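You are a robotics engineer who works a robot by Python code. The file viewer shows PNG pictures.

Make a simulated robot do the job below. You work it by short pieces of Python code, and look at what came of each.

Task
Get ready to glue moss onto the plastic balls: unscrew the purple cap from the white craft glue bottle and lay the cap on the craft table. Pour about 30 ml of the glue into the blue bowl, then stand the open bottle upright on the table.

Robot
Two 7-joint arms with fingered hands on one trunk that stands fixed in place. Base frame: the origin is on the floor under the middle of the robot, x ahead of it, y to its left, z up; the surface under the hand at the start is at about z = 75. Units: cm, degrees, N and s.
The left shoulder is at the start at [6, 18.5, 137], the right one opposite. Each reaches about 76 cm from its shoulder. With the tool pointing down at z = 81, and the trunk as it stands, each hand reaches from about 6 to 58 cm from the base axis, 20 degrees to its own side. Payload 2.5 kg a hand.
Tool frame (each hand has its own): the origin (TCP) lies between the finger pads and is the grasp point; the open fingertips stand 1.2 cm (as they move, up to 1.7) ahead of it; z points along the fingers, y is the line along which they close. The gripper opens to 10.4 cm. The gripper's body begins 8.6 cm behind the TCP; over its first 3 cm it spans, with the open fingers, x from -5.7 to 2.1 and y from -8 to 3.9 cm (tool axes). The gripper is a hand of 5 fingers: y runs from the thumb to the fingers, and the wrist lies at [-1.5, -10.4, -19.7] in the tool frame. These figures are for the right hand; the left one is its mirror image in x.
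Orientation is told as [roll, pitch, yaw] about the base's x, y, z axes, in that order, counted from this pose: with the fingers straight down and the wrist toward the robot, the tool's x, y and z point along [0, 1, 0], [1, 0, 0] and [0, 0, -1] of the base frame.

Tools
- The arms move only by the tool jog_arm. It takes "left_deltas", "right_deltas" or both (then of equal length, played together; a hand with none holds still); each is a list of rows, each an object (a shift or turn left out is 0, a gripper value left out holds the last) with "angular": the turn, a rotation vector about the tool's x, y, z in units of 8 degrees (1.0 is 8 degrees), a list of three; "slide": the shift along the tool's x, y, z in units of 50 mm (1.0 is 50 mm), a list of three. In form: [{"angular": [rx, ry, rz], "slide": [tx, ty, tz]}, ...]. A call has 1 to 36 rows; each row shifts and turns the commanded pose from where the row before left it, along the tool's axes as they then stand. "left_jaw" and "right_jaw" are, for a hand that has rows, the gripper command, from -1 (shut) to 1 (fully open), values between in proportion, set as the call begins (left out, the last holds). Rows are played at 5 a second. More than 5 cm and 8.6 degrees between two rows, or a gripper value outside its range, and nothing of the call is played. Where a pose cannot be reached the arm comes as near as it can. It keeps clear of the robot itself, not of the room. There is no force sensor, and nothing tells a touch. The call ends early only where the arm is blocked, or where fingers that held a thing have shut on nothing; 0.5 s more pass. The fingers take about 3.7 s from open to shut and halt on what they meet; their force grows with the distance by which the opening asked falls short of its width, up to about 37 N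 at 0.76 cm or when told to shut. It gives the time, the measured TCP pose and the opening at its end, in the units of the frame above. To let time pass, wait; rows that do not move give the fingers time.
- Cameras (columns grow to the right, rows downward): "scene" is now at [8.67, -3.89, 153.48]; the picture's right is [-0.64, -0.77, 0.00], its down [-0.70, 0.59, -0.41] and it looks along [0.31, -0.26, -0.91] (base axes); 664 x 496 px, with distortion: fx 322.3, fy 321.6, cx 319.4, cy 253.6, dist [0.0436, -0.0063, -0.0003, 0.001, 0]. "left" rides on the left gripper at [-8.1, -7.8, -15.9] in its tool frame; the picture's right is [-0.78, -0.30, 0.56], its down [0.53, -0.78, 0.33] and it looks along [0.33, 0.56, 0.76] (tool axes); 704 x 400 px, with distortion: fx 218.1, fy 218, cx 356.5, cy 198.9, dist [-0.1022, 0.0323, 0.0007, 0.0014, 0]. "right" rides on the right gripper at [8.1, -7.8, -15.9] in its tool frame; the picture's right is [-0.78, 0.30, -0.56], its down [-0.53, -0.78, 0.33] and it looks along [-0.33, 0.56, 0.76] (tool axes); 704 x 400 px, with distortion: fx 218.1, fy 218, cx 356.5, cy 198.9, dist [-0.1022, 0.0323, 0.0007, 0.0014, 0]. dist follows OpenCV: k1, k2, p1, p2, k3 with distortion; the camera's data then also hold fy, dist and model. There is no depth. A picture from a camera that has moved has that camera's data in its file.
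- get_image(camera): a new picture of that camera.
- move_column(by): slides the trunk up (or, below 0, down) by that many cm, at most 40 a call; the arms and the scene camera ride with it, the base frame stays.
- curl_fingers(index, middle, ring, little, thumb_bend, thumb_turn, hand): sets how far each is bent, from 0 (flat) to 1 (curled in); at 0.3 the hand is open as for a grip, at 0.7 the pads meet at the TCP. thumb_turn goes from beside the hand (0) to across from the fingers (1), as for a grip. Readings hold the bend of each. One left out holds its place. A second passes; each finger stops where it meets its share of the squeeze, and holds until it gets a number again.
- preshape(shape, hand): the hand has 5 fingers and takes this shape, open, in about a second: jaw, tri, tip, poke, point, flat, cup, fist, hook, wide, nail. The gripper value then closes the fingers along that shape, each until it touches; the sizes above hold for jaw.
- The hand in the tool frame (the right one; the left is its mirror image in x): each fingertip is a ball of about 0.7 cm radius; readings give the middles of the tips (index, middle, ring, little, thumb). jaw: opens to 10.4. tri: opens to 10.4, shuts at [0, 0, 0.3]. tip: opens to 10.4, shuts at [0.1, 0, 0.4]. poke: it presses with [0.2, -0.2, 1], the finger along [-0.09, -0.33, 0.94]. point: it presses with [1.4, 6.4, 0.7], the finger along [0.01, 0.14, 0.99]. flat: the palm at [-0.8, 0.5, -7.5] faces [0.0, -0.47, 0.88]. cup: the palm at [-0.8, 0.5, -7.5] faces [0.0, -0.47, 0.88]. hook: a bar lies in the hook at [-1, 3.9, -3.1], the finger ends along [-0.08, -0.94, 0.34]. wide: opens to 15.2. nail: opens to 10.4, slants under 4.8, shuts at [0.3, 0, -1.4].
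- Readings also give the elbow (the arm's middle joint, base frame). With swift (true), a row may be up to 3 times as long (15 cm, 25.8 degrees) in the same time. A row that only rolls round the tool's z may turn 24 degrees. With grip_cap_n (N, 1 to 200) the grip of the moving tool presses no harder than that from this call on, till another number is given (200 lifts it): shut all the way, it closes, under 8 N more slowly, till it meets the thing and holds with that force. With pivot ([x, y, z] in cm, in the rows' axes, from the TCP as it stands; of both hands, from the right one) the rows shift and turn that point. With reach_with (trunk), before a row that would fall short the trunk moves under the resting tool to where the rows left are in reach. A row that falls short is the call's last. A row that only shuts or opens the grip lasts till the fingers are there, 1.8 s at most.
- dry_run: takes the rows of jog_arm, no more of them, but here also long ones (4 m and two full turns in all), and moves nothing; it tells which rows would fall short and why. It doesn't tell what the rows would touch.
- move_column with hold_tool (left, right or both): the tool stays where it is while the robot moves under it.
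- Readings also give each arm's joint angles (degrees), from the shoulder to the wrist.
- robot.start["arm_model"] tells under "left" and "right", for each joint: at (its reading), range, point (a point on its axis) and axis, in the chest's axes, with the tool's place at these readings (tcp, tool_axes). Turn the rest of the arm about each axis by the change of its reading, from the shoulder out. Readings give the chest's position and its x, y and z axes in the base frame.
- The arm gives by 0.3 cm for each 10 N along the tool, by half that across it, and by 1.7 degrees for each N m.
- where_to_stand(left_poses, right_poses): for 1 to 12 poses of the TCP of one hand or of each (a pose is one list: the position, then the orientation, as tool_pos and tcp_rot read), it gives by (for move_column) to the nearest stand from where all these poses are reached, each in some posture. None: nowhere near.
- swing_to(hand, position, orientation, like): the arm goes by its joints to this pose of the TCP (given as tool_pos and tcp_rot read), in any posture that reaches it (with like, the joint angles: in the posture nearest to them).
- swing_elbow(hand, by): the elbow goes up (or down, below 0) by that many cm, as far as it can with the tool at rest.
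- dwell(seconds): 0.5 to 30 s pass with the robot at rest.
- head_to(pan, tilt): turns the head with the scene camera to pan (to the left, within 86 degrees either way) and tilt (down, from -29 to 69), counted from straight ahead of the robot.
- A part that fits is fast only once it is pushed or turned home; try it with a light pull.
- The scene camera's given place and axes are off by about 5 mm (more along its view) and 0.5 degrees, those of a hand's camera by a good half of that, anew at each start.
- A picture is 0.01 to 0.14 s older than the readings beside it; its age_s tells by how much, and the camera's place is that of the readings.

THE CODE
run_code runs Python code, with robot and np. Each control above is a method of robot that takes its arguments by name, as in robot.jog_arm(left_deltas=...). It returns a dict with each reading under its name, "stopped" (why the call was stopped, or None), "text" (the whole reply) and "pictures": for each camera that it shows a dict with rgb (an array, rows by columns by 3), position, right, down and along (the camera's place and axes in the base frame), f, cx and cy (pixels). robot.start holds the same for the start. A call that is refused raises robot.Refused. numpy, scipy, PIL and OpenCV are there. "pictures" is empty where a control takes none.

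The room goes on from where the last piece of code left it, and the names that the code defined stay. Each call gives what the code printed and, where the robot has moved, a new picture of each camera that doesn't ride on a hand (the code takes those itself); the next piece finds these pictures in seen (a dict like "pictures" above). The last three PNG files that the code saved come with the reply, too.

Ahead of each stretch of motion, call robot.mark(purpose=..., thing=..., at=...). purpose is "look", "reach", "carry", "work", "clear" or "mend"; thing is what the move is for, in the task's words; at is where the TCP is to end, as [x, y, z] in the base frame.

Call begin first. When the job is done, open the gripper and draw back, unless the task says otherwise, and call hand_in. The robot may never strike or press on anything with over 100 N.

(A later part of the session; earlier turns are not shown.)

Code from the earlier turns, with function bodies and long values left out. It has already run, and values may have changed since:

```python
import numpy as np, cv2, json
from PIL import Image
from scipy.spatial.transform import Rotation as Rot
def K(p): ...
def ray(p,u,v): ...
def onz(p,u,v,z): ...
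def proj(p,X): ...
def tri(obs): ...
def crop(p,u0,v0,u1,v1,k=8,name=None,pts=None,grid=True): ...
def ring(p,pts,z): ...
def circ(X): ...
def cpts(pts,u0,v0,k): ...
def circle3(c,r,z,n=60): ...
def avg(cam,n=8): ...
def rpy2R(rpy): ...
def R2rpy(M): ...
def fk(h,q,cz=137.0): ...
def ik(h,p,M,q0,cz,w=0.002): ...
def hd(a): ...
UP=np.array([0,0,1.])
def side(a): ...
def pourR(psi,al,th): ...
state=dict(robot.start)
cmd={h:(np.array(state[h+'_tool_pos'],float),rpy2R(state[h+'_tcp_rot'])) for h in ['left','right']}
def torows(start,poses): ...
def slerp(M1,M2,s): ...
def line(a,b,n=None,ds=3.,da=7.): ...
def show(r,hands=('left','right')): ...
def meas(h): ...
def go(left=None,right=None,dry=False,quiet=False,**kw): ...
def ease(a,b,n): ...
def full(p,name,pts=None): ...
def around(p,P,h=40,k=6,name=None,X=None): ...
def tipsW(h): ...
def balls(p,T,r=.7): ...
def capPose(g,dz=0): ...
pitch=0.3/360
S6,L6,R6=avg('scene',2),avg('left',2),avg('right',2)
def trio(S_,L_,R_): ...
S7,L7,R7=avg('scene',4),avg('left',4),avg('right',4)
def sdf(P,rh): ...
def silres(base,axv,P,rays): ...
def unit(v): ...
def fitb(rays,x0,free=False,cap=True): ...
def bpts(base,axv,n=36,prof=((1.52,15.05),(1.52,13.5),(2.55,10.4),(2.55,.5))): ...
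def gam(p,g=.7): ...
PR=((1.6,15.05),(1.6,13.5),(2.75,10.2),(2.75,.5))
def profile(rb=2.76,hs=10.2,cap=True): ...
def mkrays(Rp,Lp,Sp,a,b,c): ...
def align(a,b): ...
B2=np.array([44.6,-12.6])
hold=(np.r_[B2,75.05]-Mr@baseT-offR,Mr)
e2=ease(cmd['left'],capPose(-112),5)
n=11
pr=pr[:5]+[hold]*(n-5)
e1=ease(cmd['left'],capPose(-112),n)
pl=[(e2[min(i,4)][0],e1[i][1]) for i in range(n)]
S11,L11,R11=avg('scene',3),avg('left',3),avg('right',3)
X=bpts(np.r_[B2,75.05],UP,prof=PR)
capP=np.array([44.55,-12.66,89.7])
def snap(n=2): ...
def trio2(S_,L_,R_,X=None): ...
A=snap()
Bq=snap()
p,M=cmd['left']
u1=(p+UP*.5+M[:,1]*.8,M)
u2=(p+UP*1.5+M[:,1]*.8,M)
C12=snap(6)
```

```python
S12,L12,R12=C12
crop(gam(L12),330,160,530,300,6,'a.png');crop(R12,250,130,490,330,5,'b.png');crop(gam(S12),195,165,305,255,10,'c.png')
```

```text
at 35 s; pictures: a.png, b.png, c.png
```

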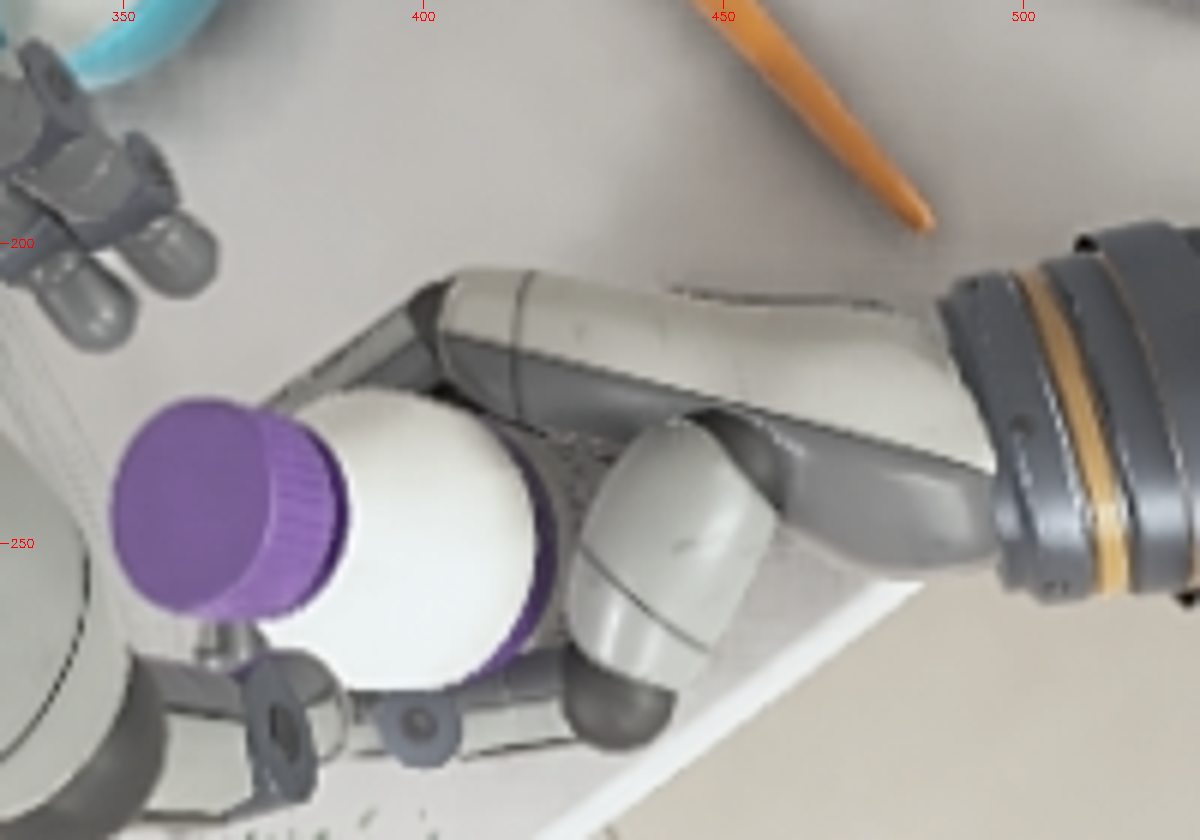

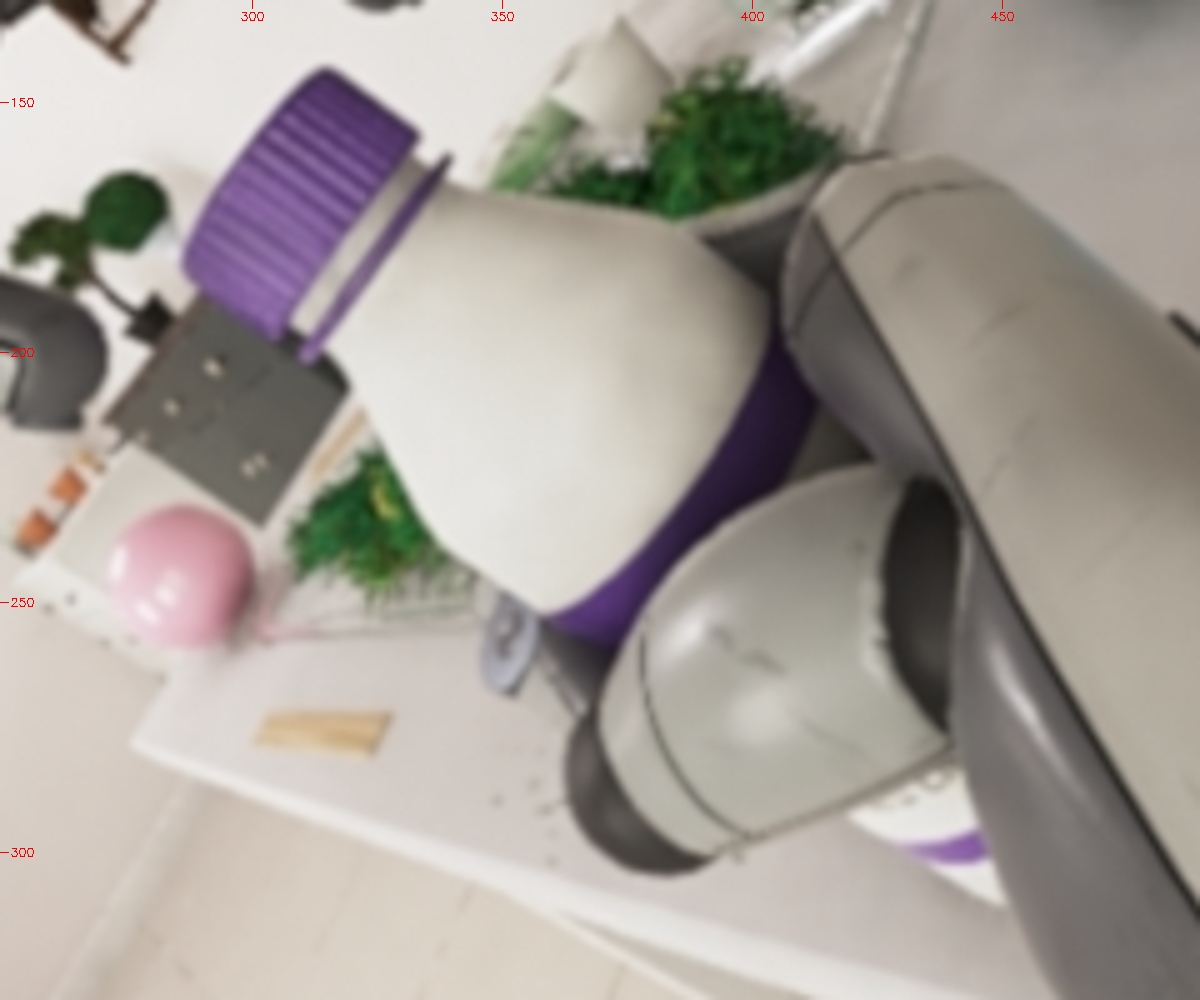

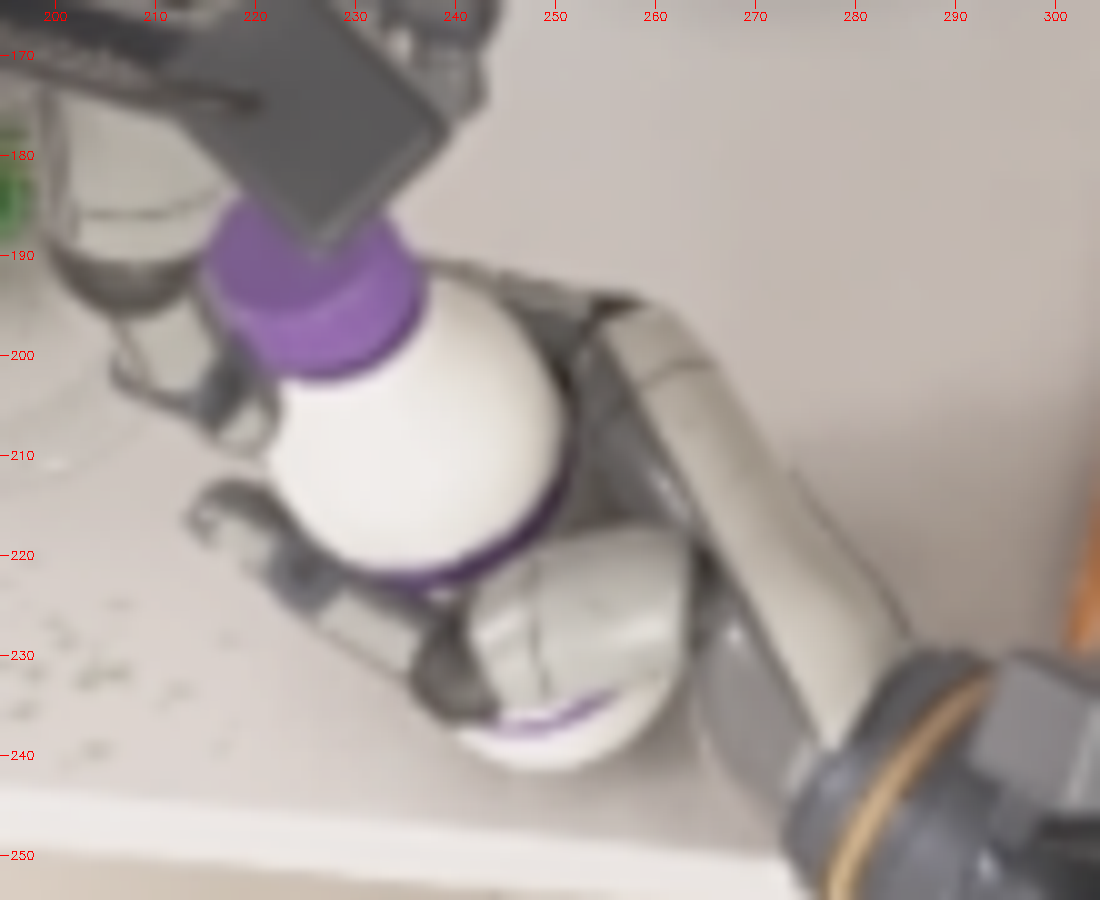

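```python
r12=mkrays(R12,L12,S12,[(500,191),(580,202),(650,214),(740,275),(360,403),(400,480),(440,545),(490,583),(195,225),(240,148),(298,85),(360,90),(400,118),(210,295),(255,327),(860,825),(920,865),(980,897),(452,153),(305,364)],
 [(110,510),(135,432),(205,397),(135,580),(390,389),(460,408),(320,672),(230,622)],
 [(205,260),(235,202),(400,228),(470,290),(530,355),(290,490),(470,748),(535,772),(610,752),(660,705)])
x,res=fitb(r12,[43.6,-13.3,75,.1,.1]);b_,a_=x[:3],unit([x[3],x[4],1]);print(x,a_.round(3).tolist(),res,'tilt',np.degrees(np.arccos(a_[2])),'cap',b_+14.25*a_)
p,M=meas('right');print('axis in tool',M.T@a_,'base',M.T@(b_-p))
base12,ax12=b_,a_
Image.fromarray(np.hstack([crop(gam(A[2]),255,115,365,225,7),crop(gam(A[0]),195,165,250,220,14)])).save('a.png')
Image.fromarray(np.hstack([crop(gam(R6),240,140,350,250,7),crop(gam(R7),240,140,350,250,7)])).save('b.png')
```

```text
[ 43.38 -13.34  75.16   0.11   0.07] [0.111, 0.071, 0.991] [-0.11 -0.05 -0.01 -0.06 -0.05  0.    0.04  0.05 -0.05 -0.02 -0.05  0.    0.01  0.11  0.12  0.03  0.05  0.02  0.05  0.15  0.11  0.16  0.08 -0.03  0.04  0.06
 -0.14  0.03 -0.01  0.04  0.11  0.09 -0.08 -0.25 -0.07 -0.01 -0.02 -0.04] tilt 7.543699790778327 cap [ 44.96 -12.33  89.29]
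axis in tool [0.98 0.13 0.15] base [-7.17 -0.98 -5.77]
at 35 s; pictures: a.png, b.png
```

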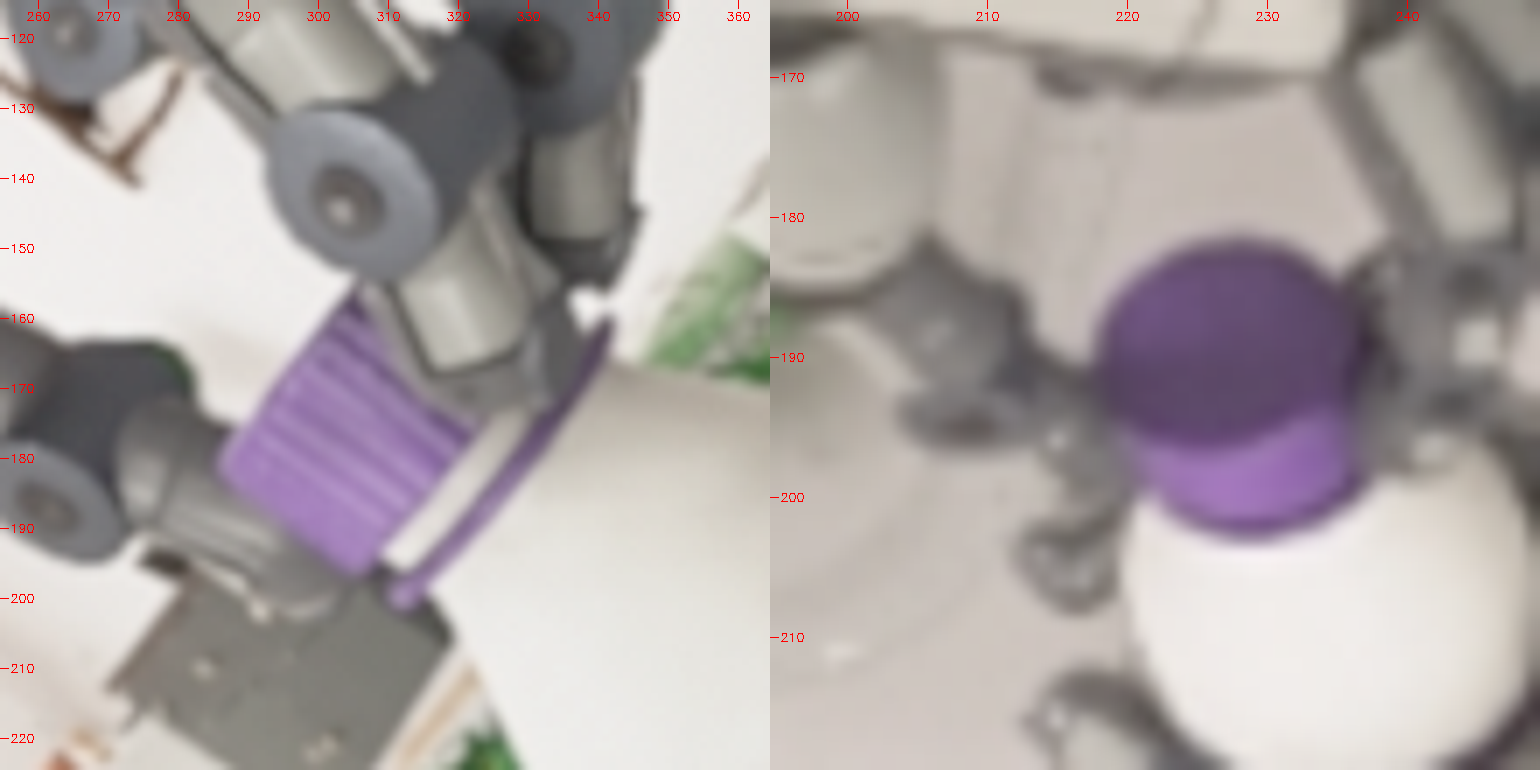

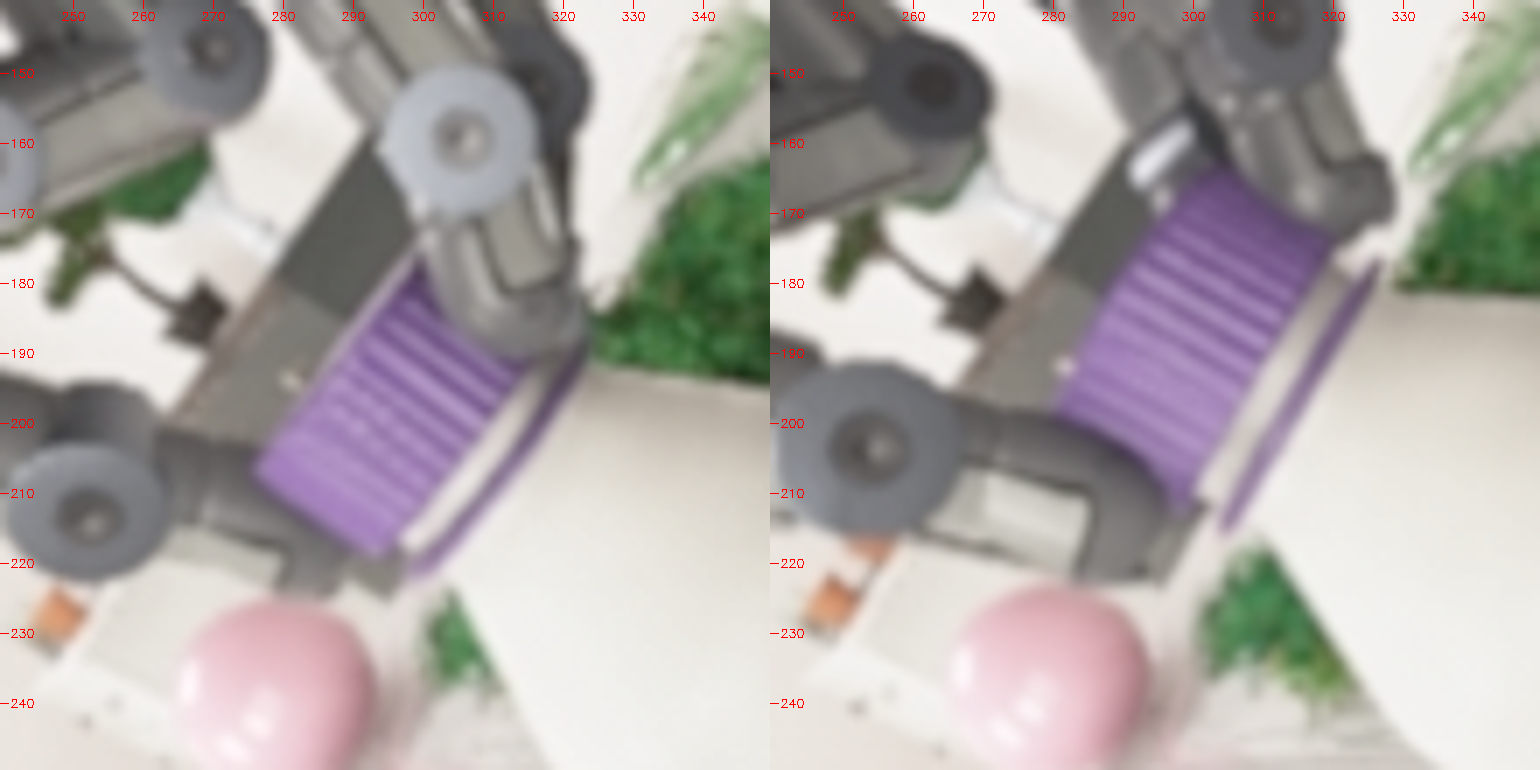

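```python
ax=unit([0.10,0.07,0.99]);Tt=align(UP,ax)
capP=np.array([44.9,-12.38,89.3])+ax*0.1
pl=ease(cmd['left'],capPose(-90),7)
if go(left=pl+[capPose(g) for g in range(-80,31,10)],dry=True):
    robot.mark(purpose='reach',thing='purple cap',at=capP.tolist())
    go(left=pl,left_jaw=-0.05)
    go(left=[capPose(-90)],left_jaw=-1)
def lag():
    for h in ['left','right']:
        p,M=meas(h);print('  ',h,'dp',p-cmd[h][0],'drot',np.degrees(Rot.from_matrix(M@cmd[h][1].T).as_rotvec()),np.array(state[h+'_fingertips'])[[0,1,4] if h=='left' else [0,1,2,3,4]].tolist(),state[h+'_bend'])
lag()
A0=snap()
robot.mark(purpose='work',thing='purple cap',at=capP.tolist())
go(left=[capPose(g) for g in [-86,-81,-76,-71,-66,-62]],quiet=True);lag()
A1=snap()
Image.fromarray(np.vstack([trio2(*A0),trio2(*A1)])).save('a.png')
```

```text
every row is in reach
left fingertips at the last pose, as now bent (base frame): [[48.4, -11.4, 88.4], [47.5, -9.9, 88.4], [43.7, -10.1, 94.8], [43.1, -9.2, 95.4], [41.8, -14.2, 89.4]]
t 36.9 stopped None chest [-0.06, 0.05, 121.05]
left [45.0, -12.34, 89.22] [-5.5, -4.1, -90.0] w 4.75 q [68.8, 5.1, -82.2, 58.5, 102.2, -56.1, -47.3] el [30.92, 18.59, 111.86] 
   tips [[-0.79, 3.19, 0.42], [0.95, 3.09, 0.39], [2.47, -0.67, -5.53], [3.66, -0.75, -6.19], [0.07, -3.43, 0.29]] [0.51, 0.51, 0.95, 0.96, 0.51, 1.0] | cmd [ 44.91 -12.37  89.4 ] [ -5.77  -4.02 -89.8 ]
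right [47.08, -9.17, 82.55] [91.6, -5.2, -38.3] w 0.7 q [39.3, 30.3, -113.5, 67.1, 105.8, 74.5, 58.1] el [20.57, -30.57, 102.0] 
   tips [[0.99, 1.33, -0.09], [-1.02, -0.61, -1.47], [-2.58, -0.64, -1.77], [-4.5, 3.0, -1.06], [0.51, -0.71, -0.6]] [0.7, 0.79, 0.78, 0.52, 0.58, 0.99] | cmd [47.07 -9.24 82.36] [ 91.26  -5.17 -38.06]
t 38.8 stopped None chest [-0.05, 0.05, 121.04]
left [45.01, -12.31, 89.17] [-5.4, -4.1, -89.8] w 2.51 q [68.7, 5.2, -82.2, 58.6, 102.1, -55.9, -47.1] el [31.35, 19.11, 111.31] 
   tips [[-0.99, 1.75, 0.26], [0.95, 1.93, 0.37], [2.6, -0.68, -6.03], [3.55, -0.68, -6.6], [-0.08, -2.07, 0.34]] [0.63, 0.61, 0.98, 0.99, 0.58, 1.0] | cmd [ 44.91 -12.37  89.4 ] [ -5.77  -4.02 -89.8 ]
right [47.1, -9.18, 82.55] [91.6, -5.1, -38.2] w 0.71 q [39.3, 30.4, -113.5, 67.2, 105.8, 74.5, 58.1] el [20.57, -30.57, 102.0] 
   tips [[0.99, 1.39, -0.08], [-1.02, -0.61, -1.47], [-2.58, -0.64, -1.77], [-4.5, 3.0, -1.06], [0.51, -0.71, -0.6]] [0.7, 0.79, 0.78, 0.52, 0.58, 0.99] | cmd [47.07 -9.24 82.36] [ 91.26  -5.17 -38.06]
   left dp [ 0.1   0.06 -0.23] drot [-0.07 -0.37  0.02] [[-0.99, 1.75, 0.26], [0.95, 1.93, 0.37], [-0.08, -2.07, 0.34]] [0.63, 0.61, 0.98, 0.99, 0.58, 1.0]
   right dp [0.03 0.06 0.19] drot [ 0.31 -0.16 -0.11] [[0.99, 1.39, -0.08], [-1.02, -0.61, -1.47], [-2.58, -0.64, -1.77], [-4.5, 3.0, -1.06], [0.51, -0.71, -0.6]] [0.7, 0.79, 0.78, 0.52, 0.58, 0.99]
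   left dp [-0.15 -0.1  -0.12] drot [-0.31 -0.37 -0.45] [[-0.78, 1.29, 0.36], [1.34, 1.87, 0.42], [1.01, -2.1, 0.14]] [0.67, 0.61, 1.0, 1.0, 0.58, 1.0]
   right dp [-0.    0.19  0.29] drot [0.18 0.32 0.95] [[0.99, 1.39, -0.08], [-1.02, -0.61, -1.47], [-2.6, -0.75, -1.8], [-4.5, 3.0, -1.06], [0.51, -0.71, -0.6]] [0.7, 0.79, 0.78, 0.53, 0.58, 0.99]
at 40 s; pictures: scene, a.png
```

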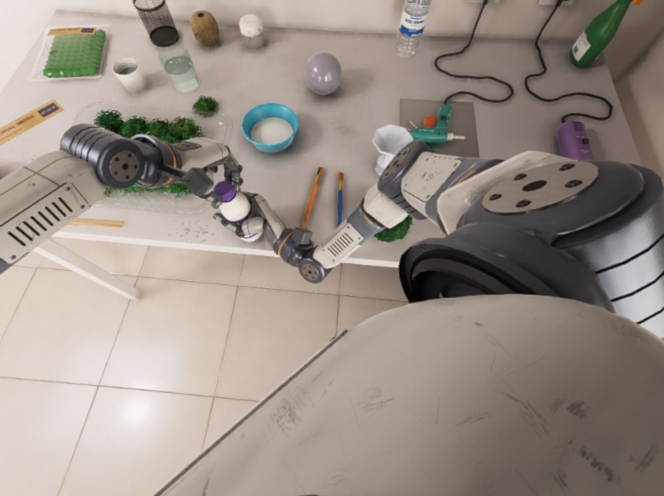

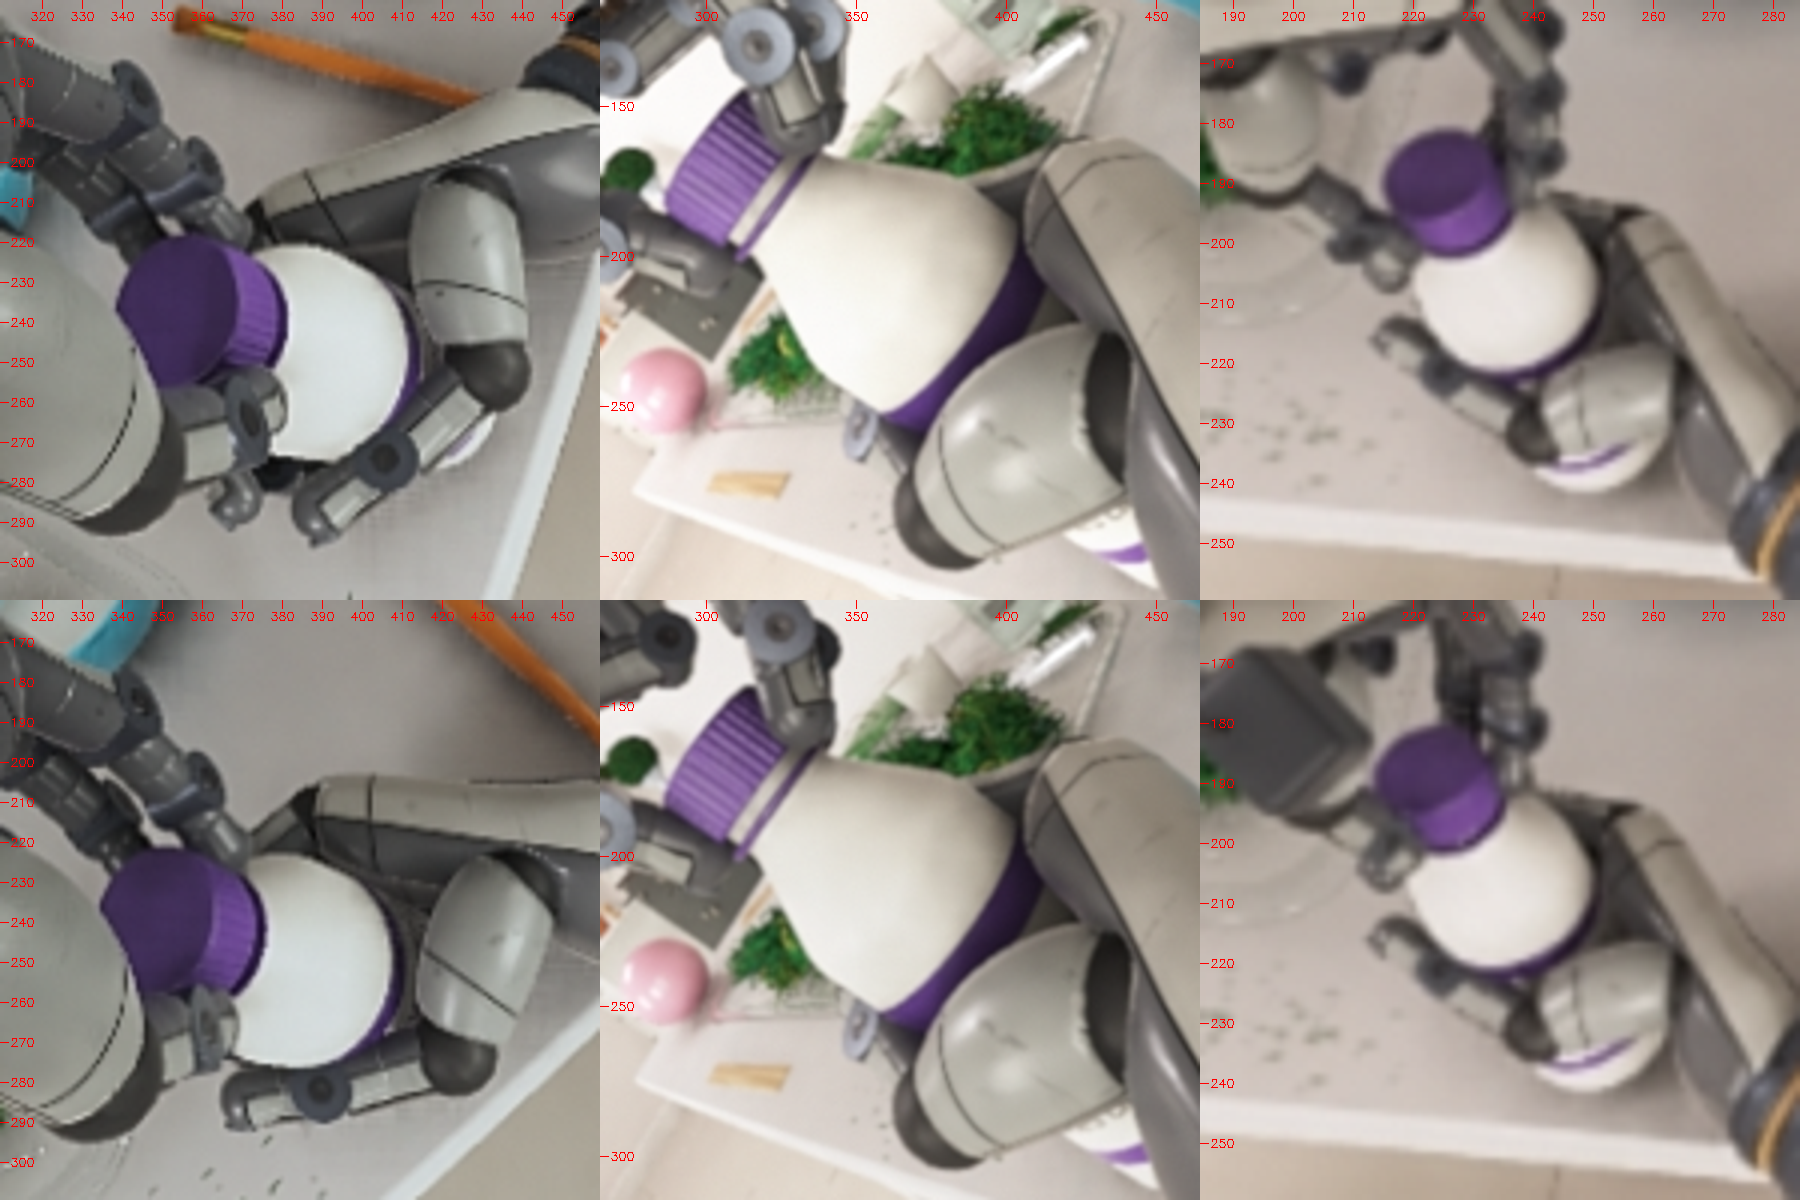

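```python
def ribs(p,base,axv,h0=13.8,h1=14.7,r=1.62):
    v=p['position']-base;a=unit(v-(v@axv)*axv);b=np.cross(axv,a)
    th=np.radians(np.arange(-75,75,.25));hs=np.arange(15.4,12.6,-.02)
    Xs=(base+hs[:,None,None]*axv+r*(np.cos(th)[None,:,None]*a+np.sin(th)[None,:,None]*b)).reshape(-1,3)
    return proj(p,Xs).reshape(len(hs),len(th),2).astype(np.float32)
RM=ribs(R12,base12,ax12)
def unw(p): return cv2.remap(gam(p)['rgb'],RM[...,0],RM[...,1],cv2.INTER_CUBIC)
go(left=[capPose(g) for g in [-58,-55,-52]],quiet=True);lag()
A2=snap()
Image.fromarray(np.vstack([trio2(*A1),trio2(*A2)])).save('a.png')
Image.fromarray(np.vstack([unw(q) for q in [R12,A0[2],A1[2],A2[2]]])).resize((1200,1128),Image.BICUBIC).save('b.png')
```

```text
left dp [-0.04  0.05  0.03] drot [-0.54 -0.56 -1.08] [[-0.89, 1.32, 0.34], [0.98, 1.9, 0.39], [1.01, -2.1, 0.14]] [0.67, 0.61, 1.0, 1.0, 0.58, 1.0]
   right dp [0.05 0.3  0.26] drot [0.06 0.17 1.15] [[0.99, 1.39, -0.08], [-1.02, -0.68, -1.47], [-2.53, -0.64, -1.85], [-4.5, 3.0, -1.06], [0.51, -0.71, -0.6]] [0.7, 0.79, 0.79, 0.53, 0.58, 0.99]
at 41 s; pictures: scene, a.png, b.png
```

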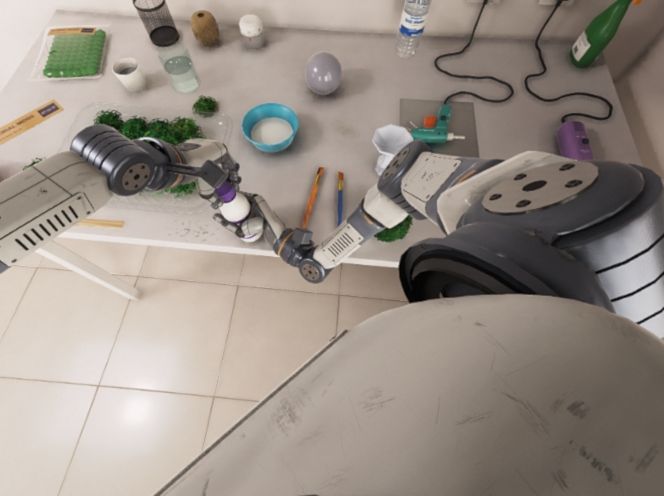

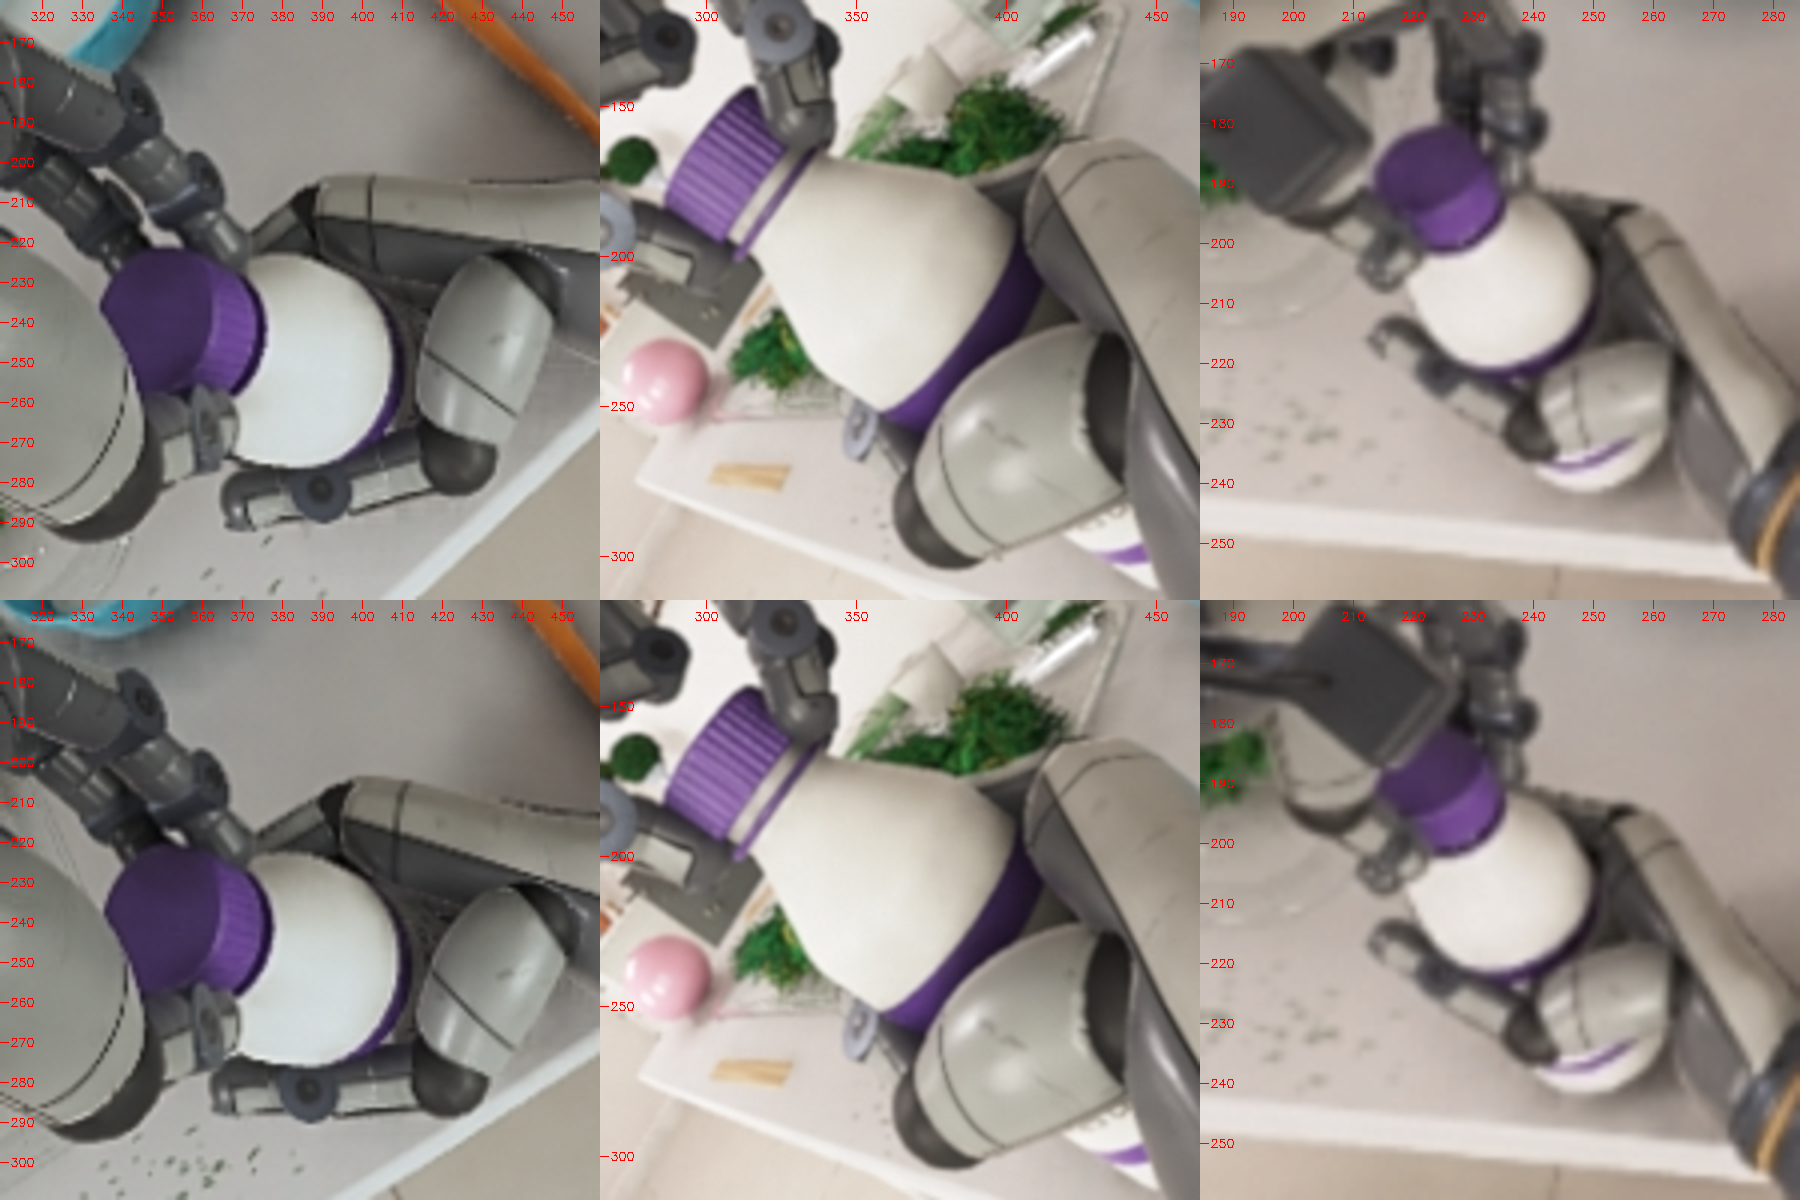

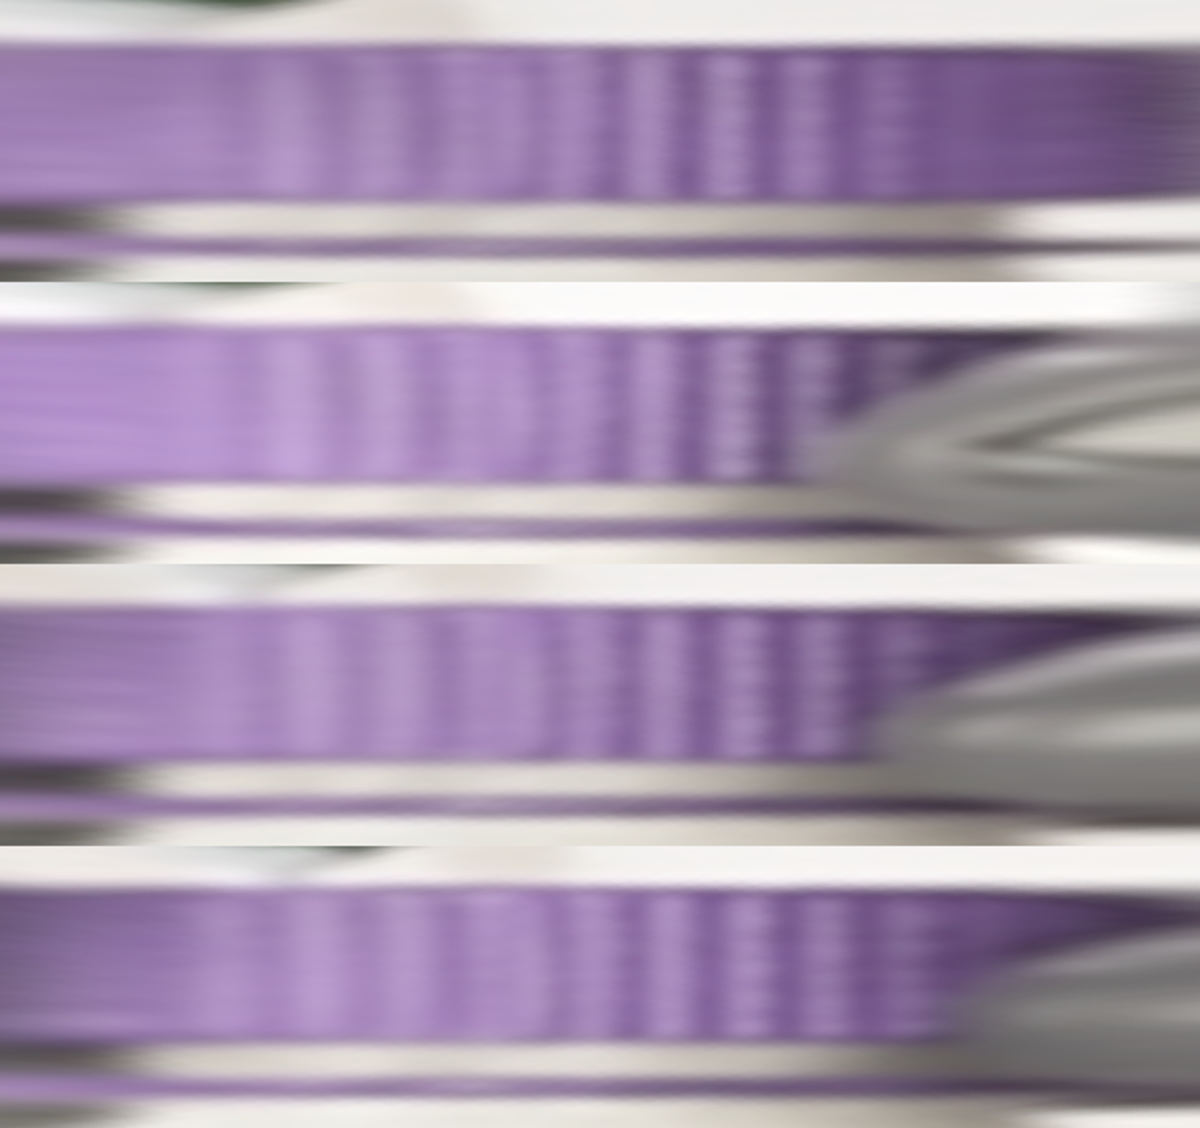

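```python
go(left=[capPose(g) for g in [-48,-43,-38]],quiet=True);lag()
A3=snap()
Image.fromarray(np.vstack([trio2(*A2),trio2(*A3)])).save('a.png')
Image.fromarray(np.vstack([unw(q) for q in [A0[2],A1[2],A2[2],A3[2]]])).resize((1200,1128),Image.BICUBIC).save('b.png')
```

```text
left dp [ 0.02 -0.3  -0.12] drot [-0.94 -0.72 -1.57] [[-0.88, 1.04, 0.2], [0.93, 2.07, 0.4], [1.4, -2.03, 0.08]] [0.7, 0.61, 1.0, 1.0, 0.58, 1.0]
   right dp [-0.05  0.56  0.05] drot [0.12 0.25 1.55] [[0.99, 1.39, -0.08], [-1.09, -0.73, -1.71], [-2.53, -0.64, -1.85], [-4.54, 2.98, -1.11], [0.52, -0.77, -0.56]] [0.7, 0.79, 0.79, 0.53, 0.58, 0.99]
at 42 s; pictures: scene, a.png, b.png
```

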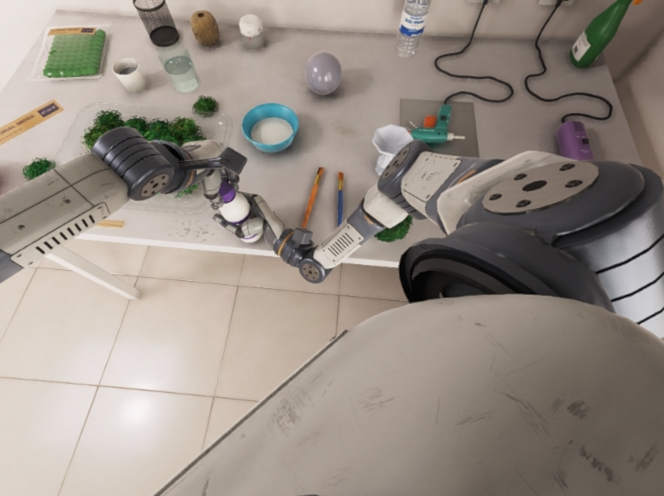

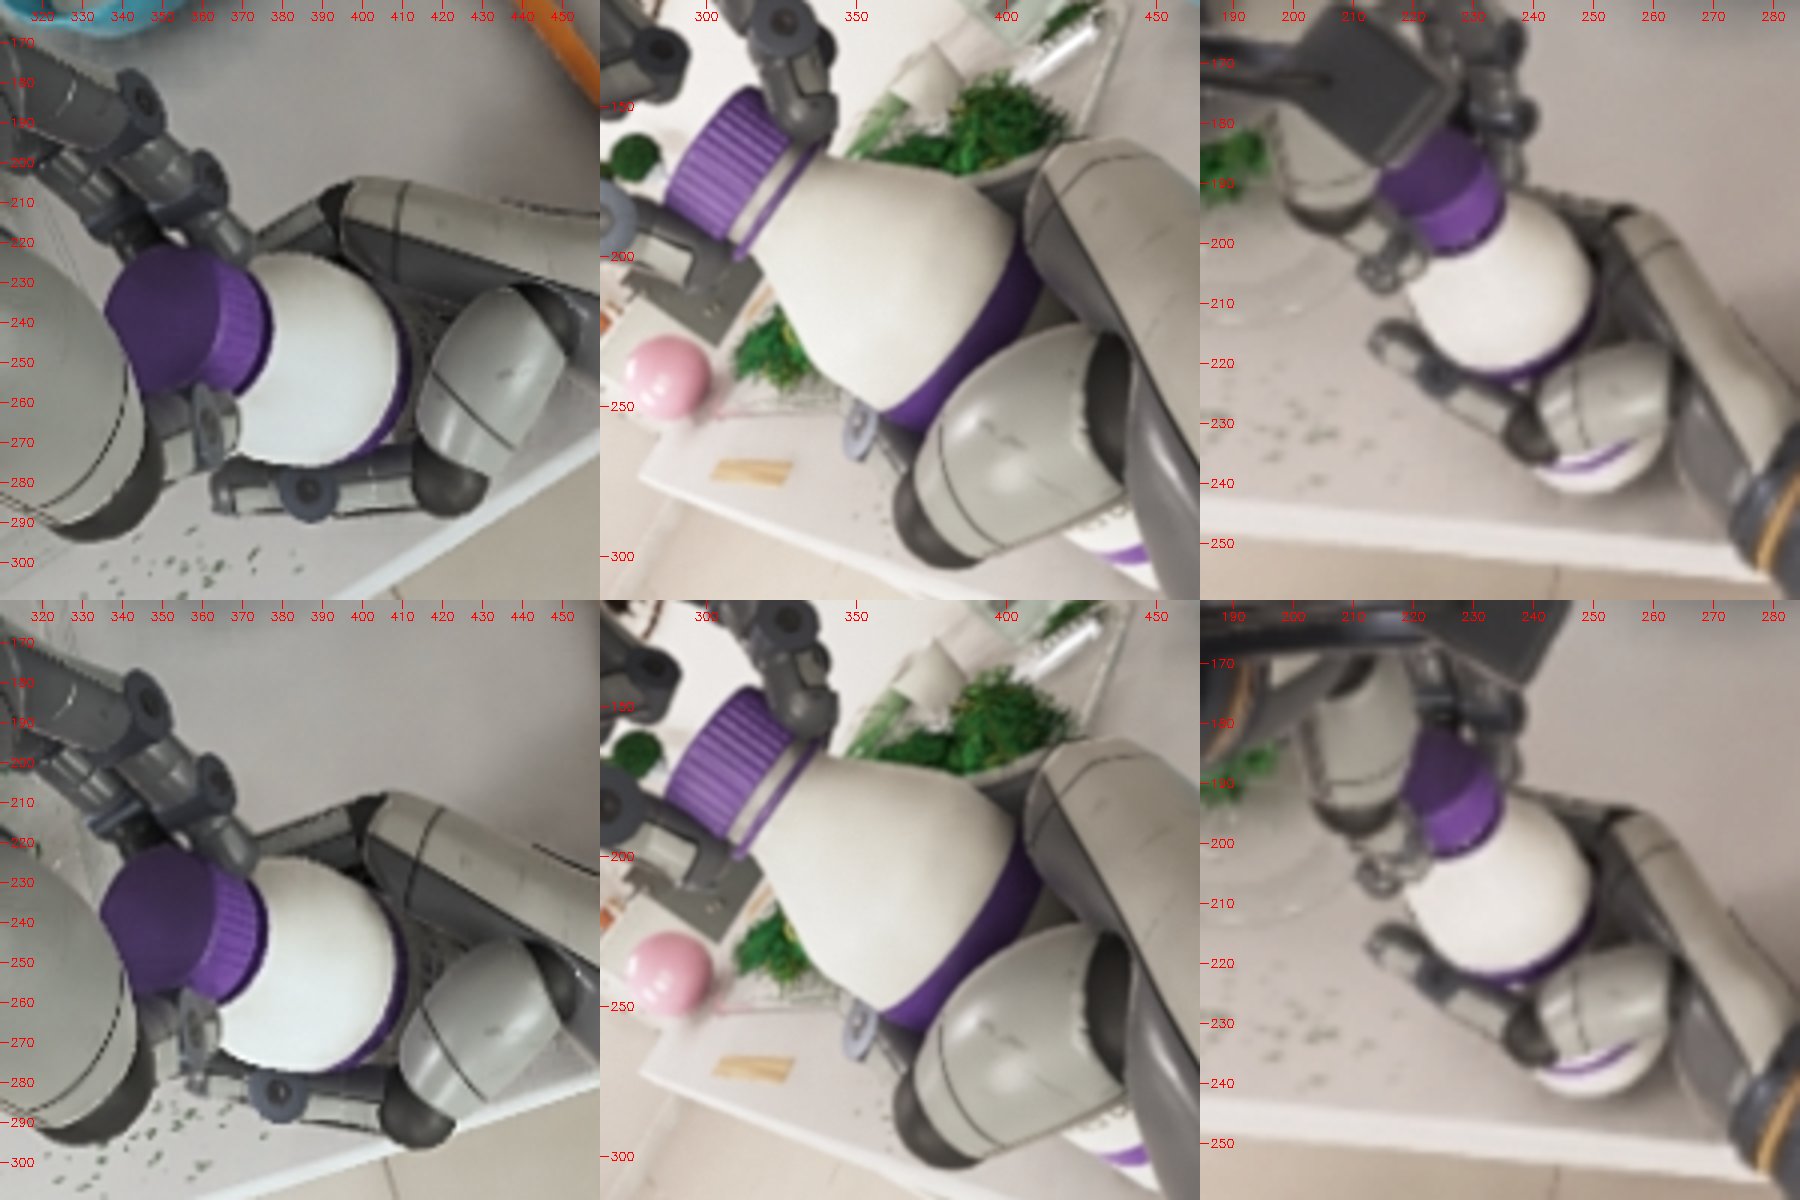

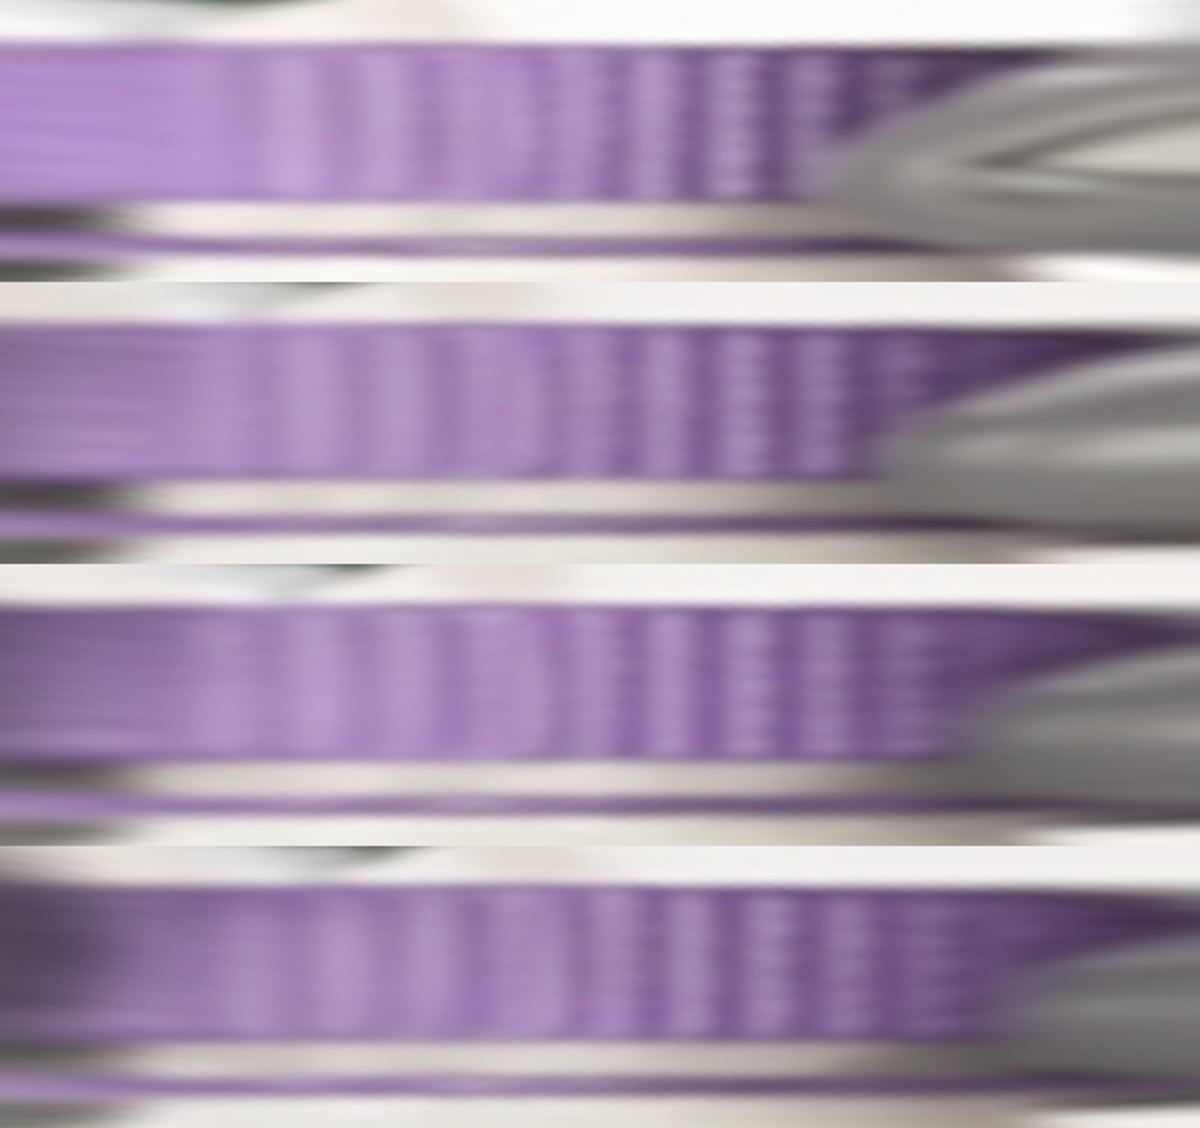

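```python
go(left=[capPose(g,-0.08) for g in [-35,-32,-30]],quiet=True);lag()
A4=snap()
Image.fromarray(np.vstack([trio2(*A3),trio2(*A4)])).save('a.png')
Image.fromarray(np.vstack([unw(q) for q in [A0[2],A2[2],A3[2],A4[2]]])).resize((1200,1128),Image.BICUBIC).save('b.png')
```

```text
left dp [-0.04 -0.23 -0.08] drot [-0.84 -0.39 -1.51] [[-0.91, 1.02, 0.27], [0.92, 1.9, 0.4], [1.59, -2.06, 0.05]] [0.7, 0.61, 1.0, 1.0, 0.58, 1.0]
   right dp [-0.13  0.59  0.24] drot [-0.04  0.37  1.43] [[0.99, 1.39, -0.08], [-1.09, -0.73, -1.71], [-2.53, -0.64, -1.85], [-4.54, 2.98, -1.11], [0.52, -0.77, -0.56]] [0.7, 0.79, 0.79, 0.53, 0.58, 0.99]
at 44 s; pictures: scene, a.png, b.png
```

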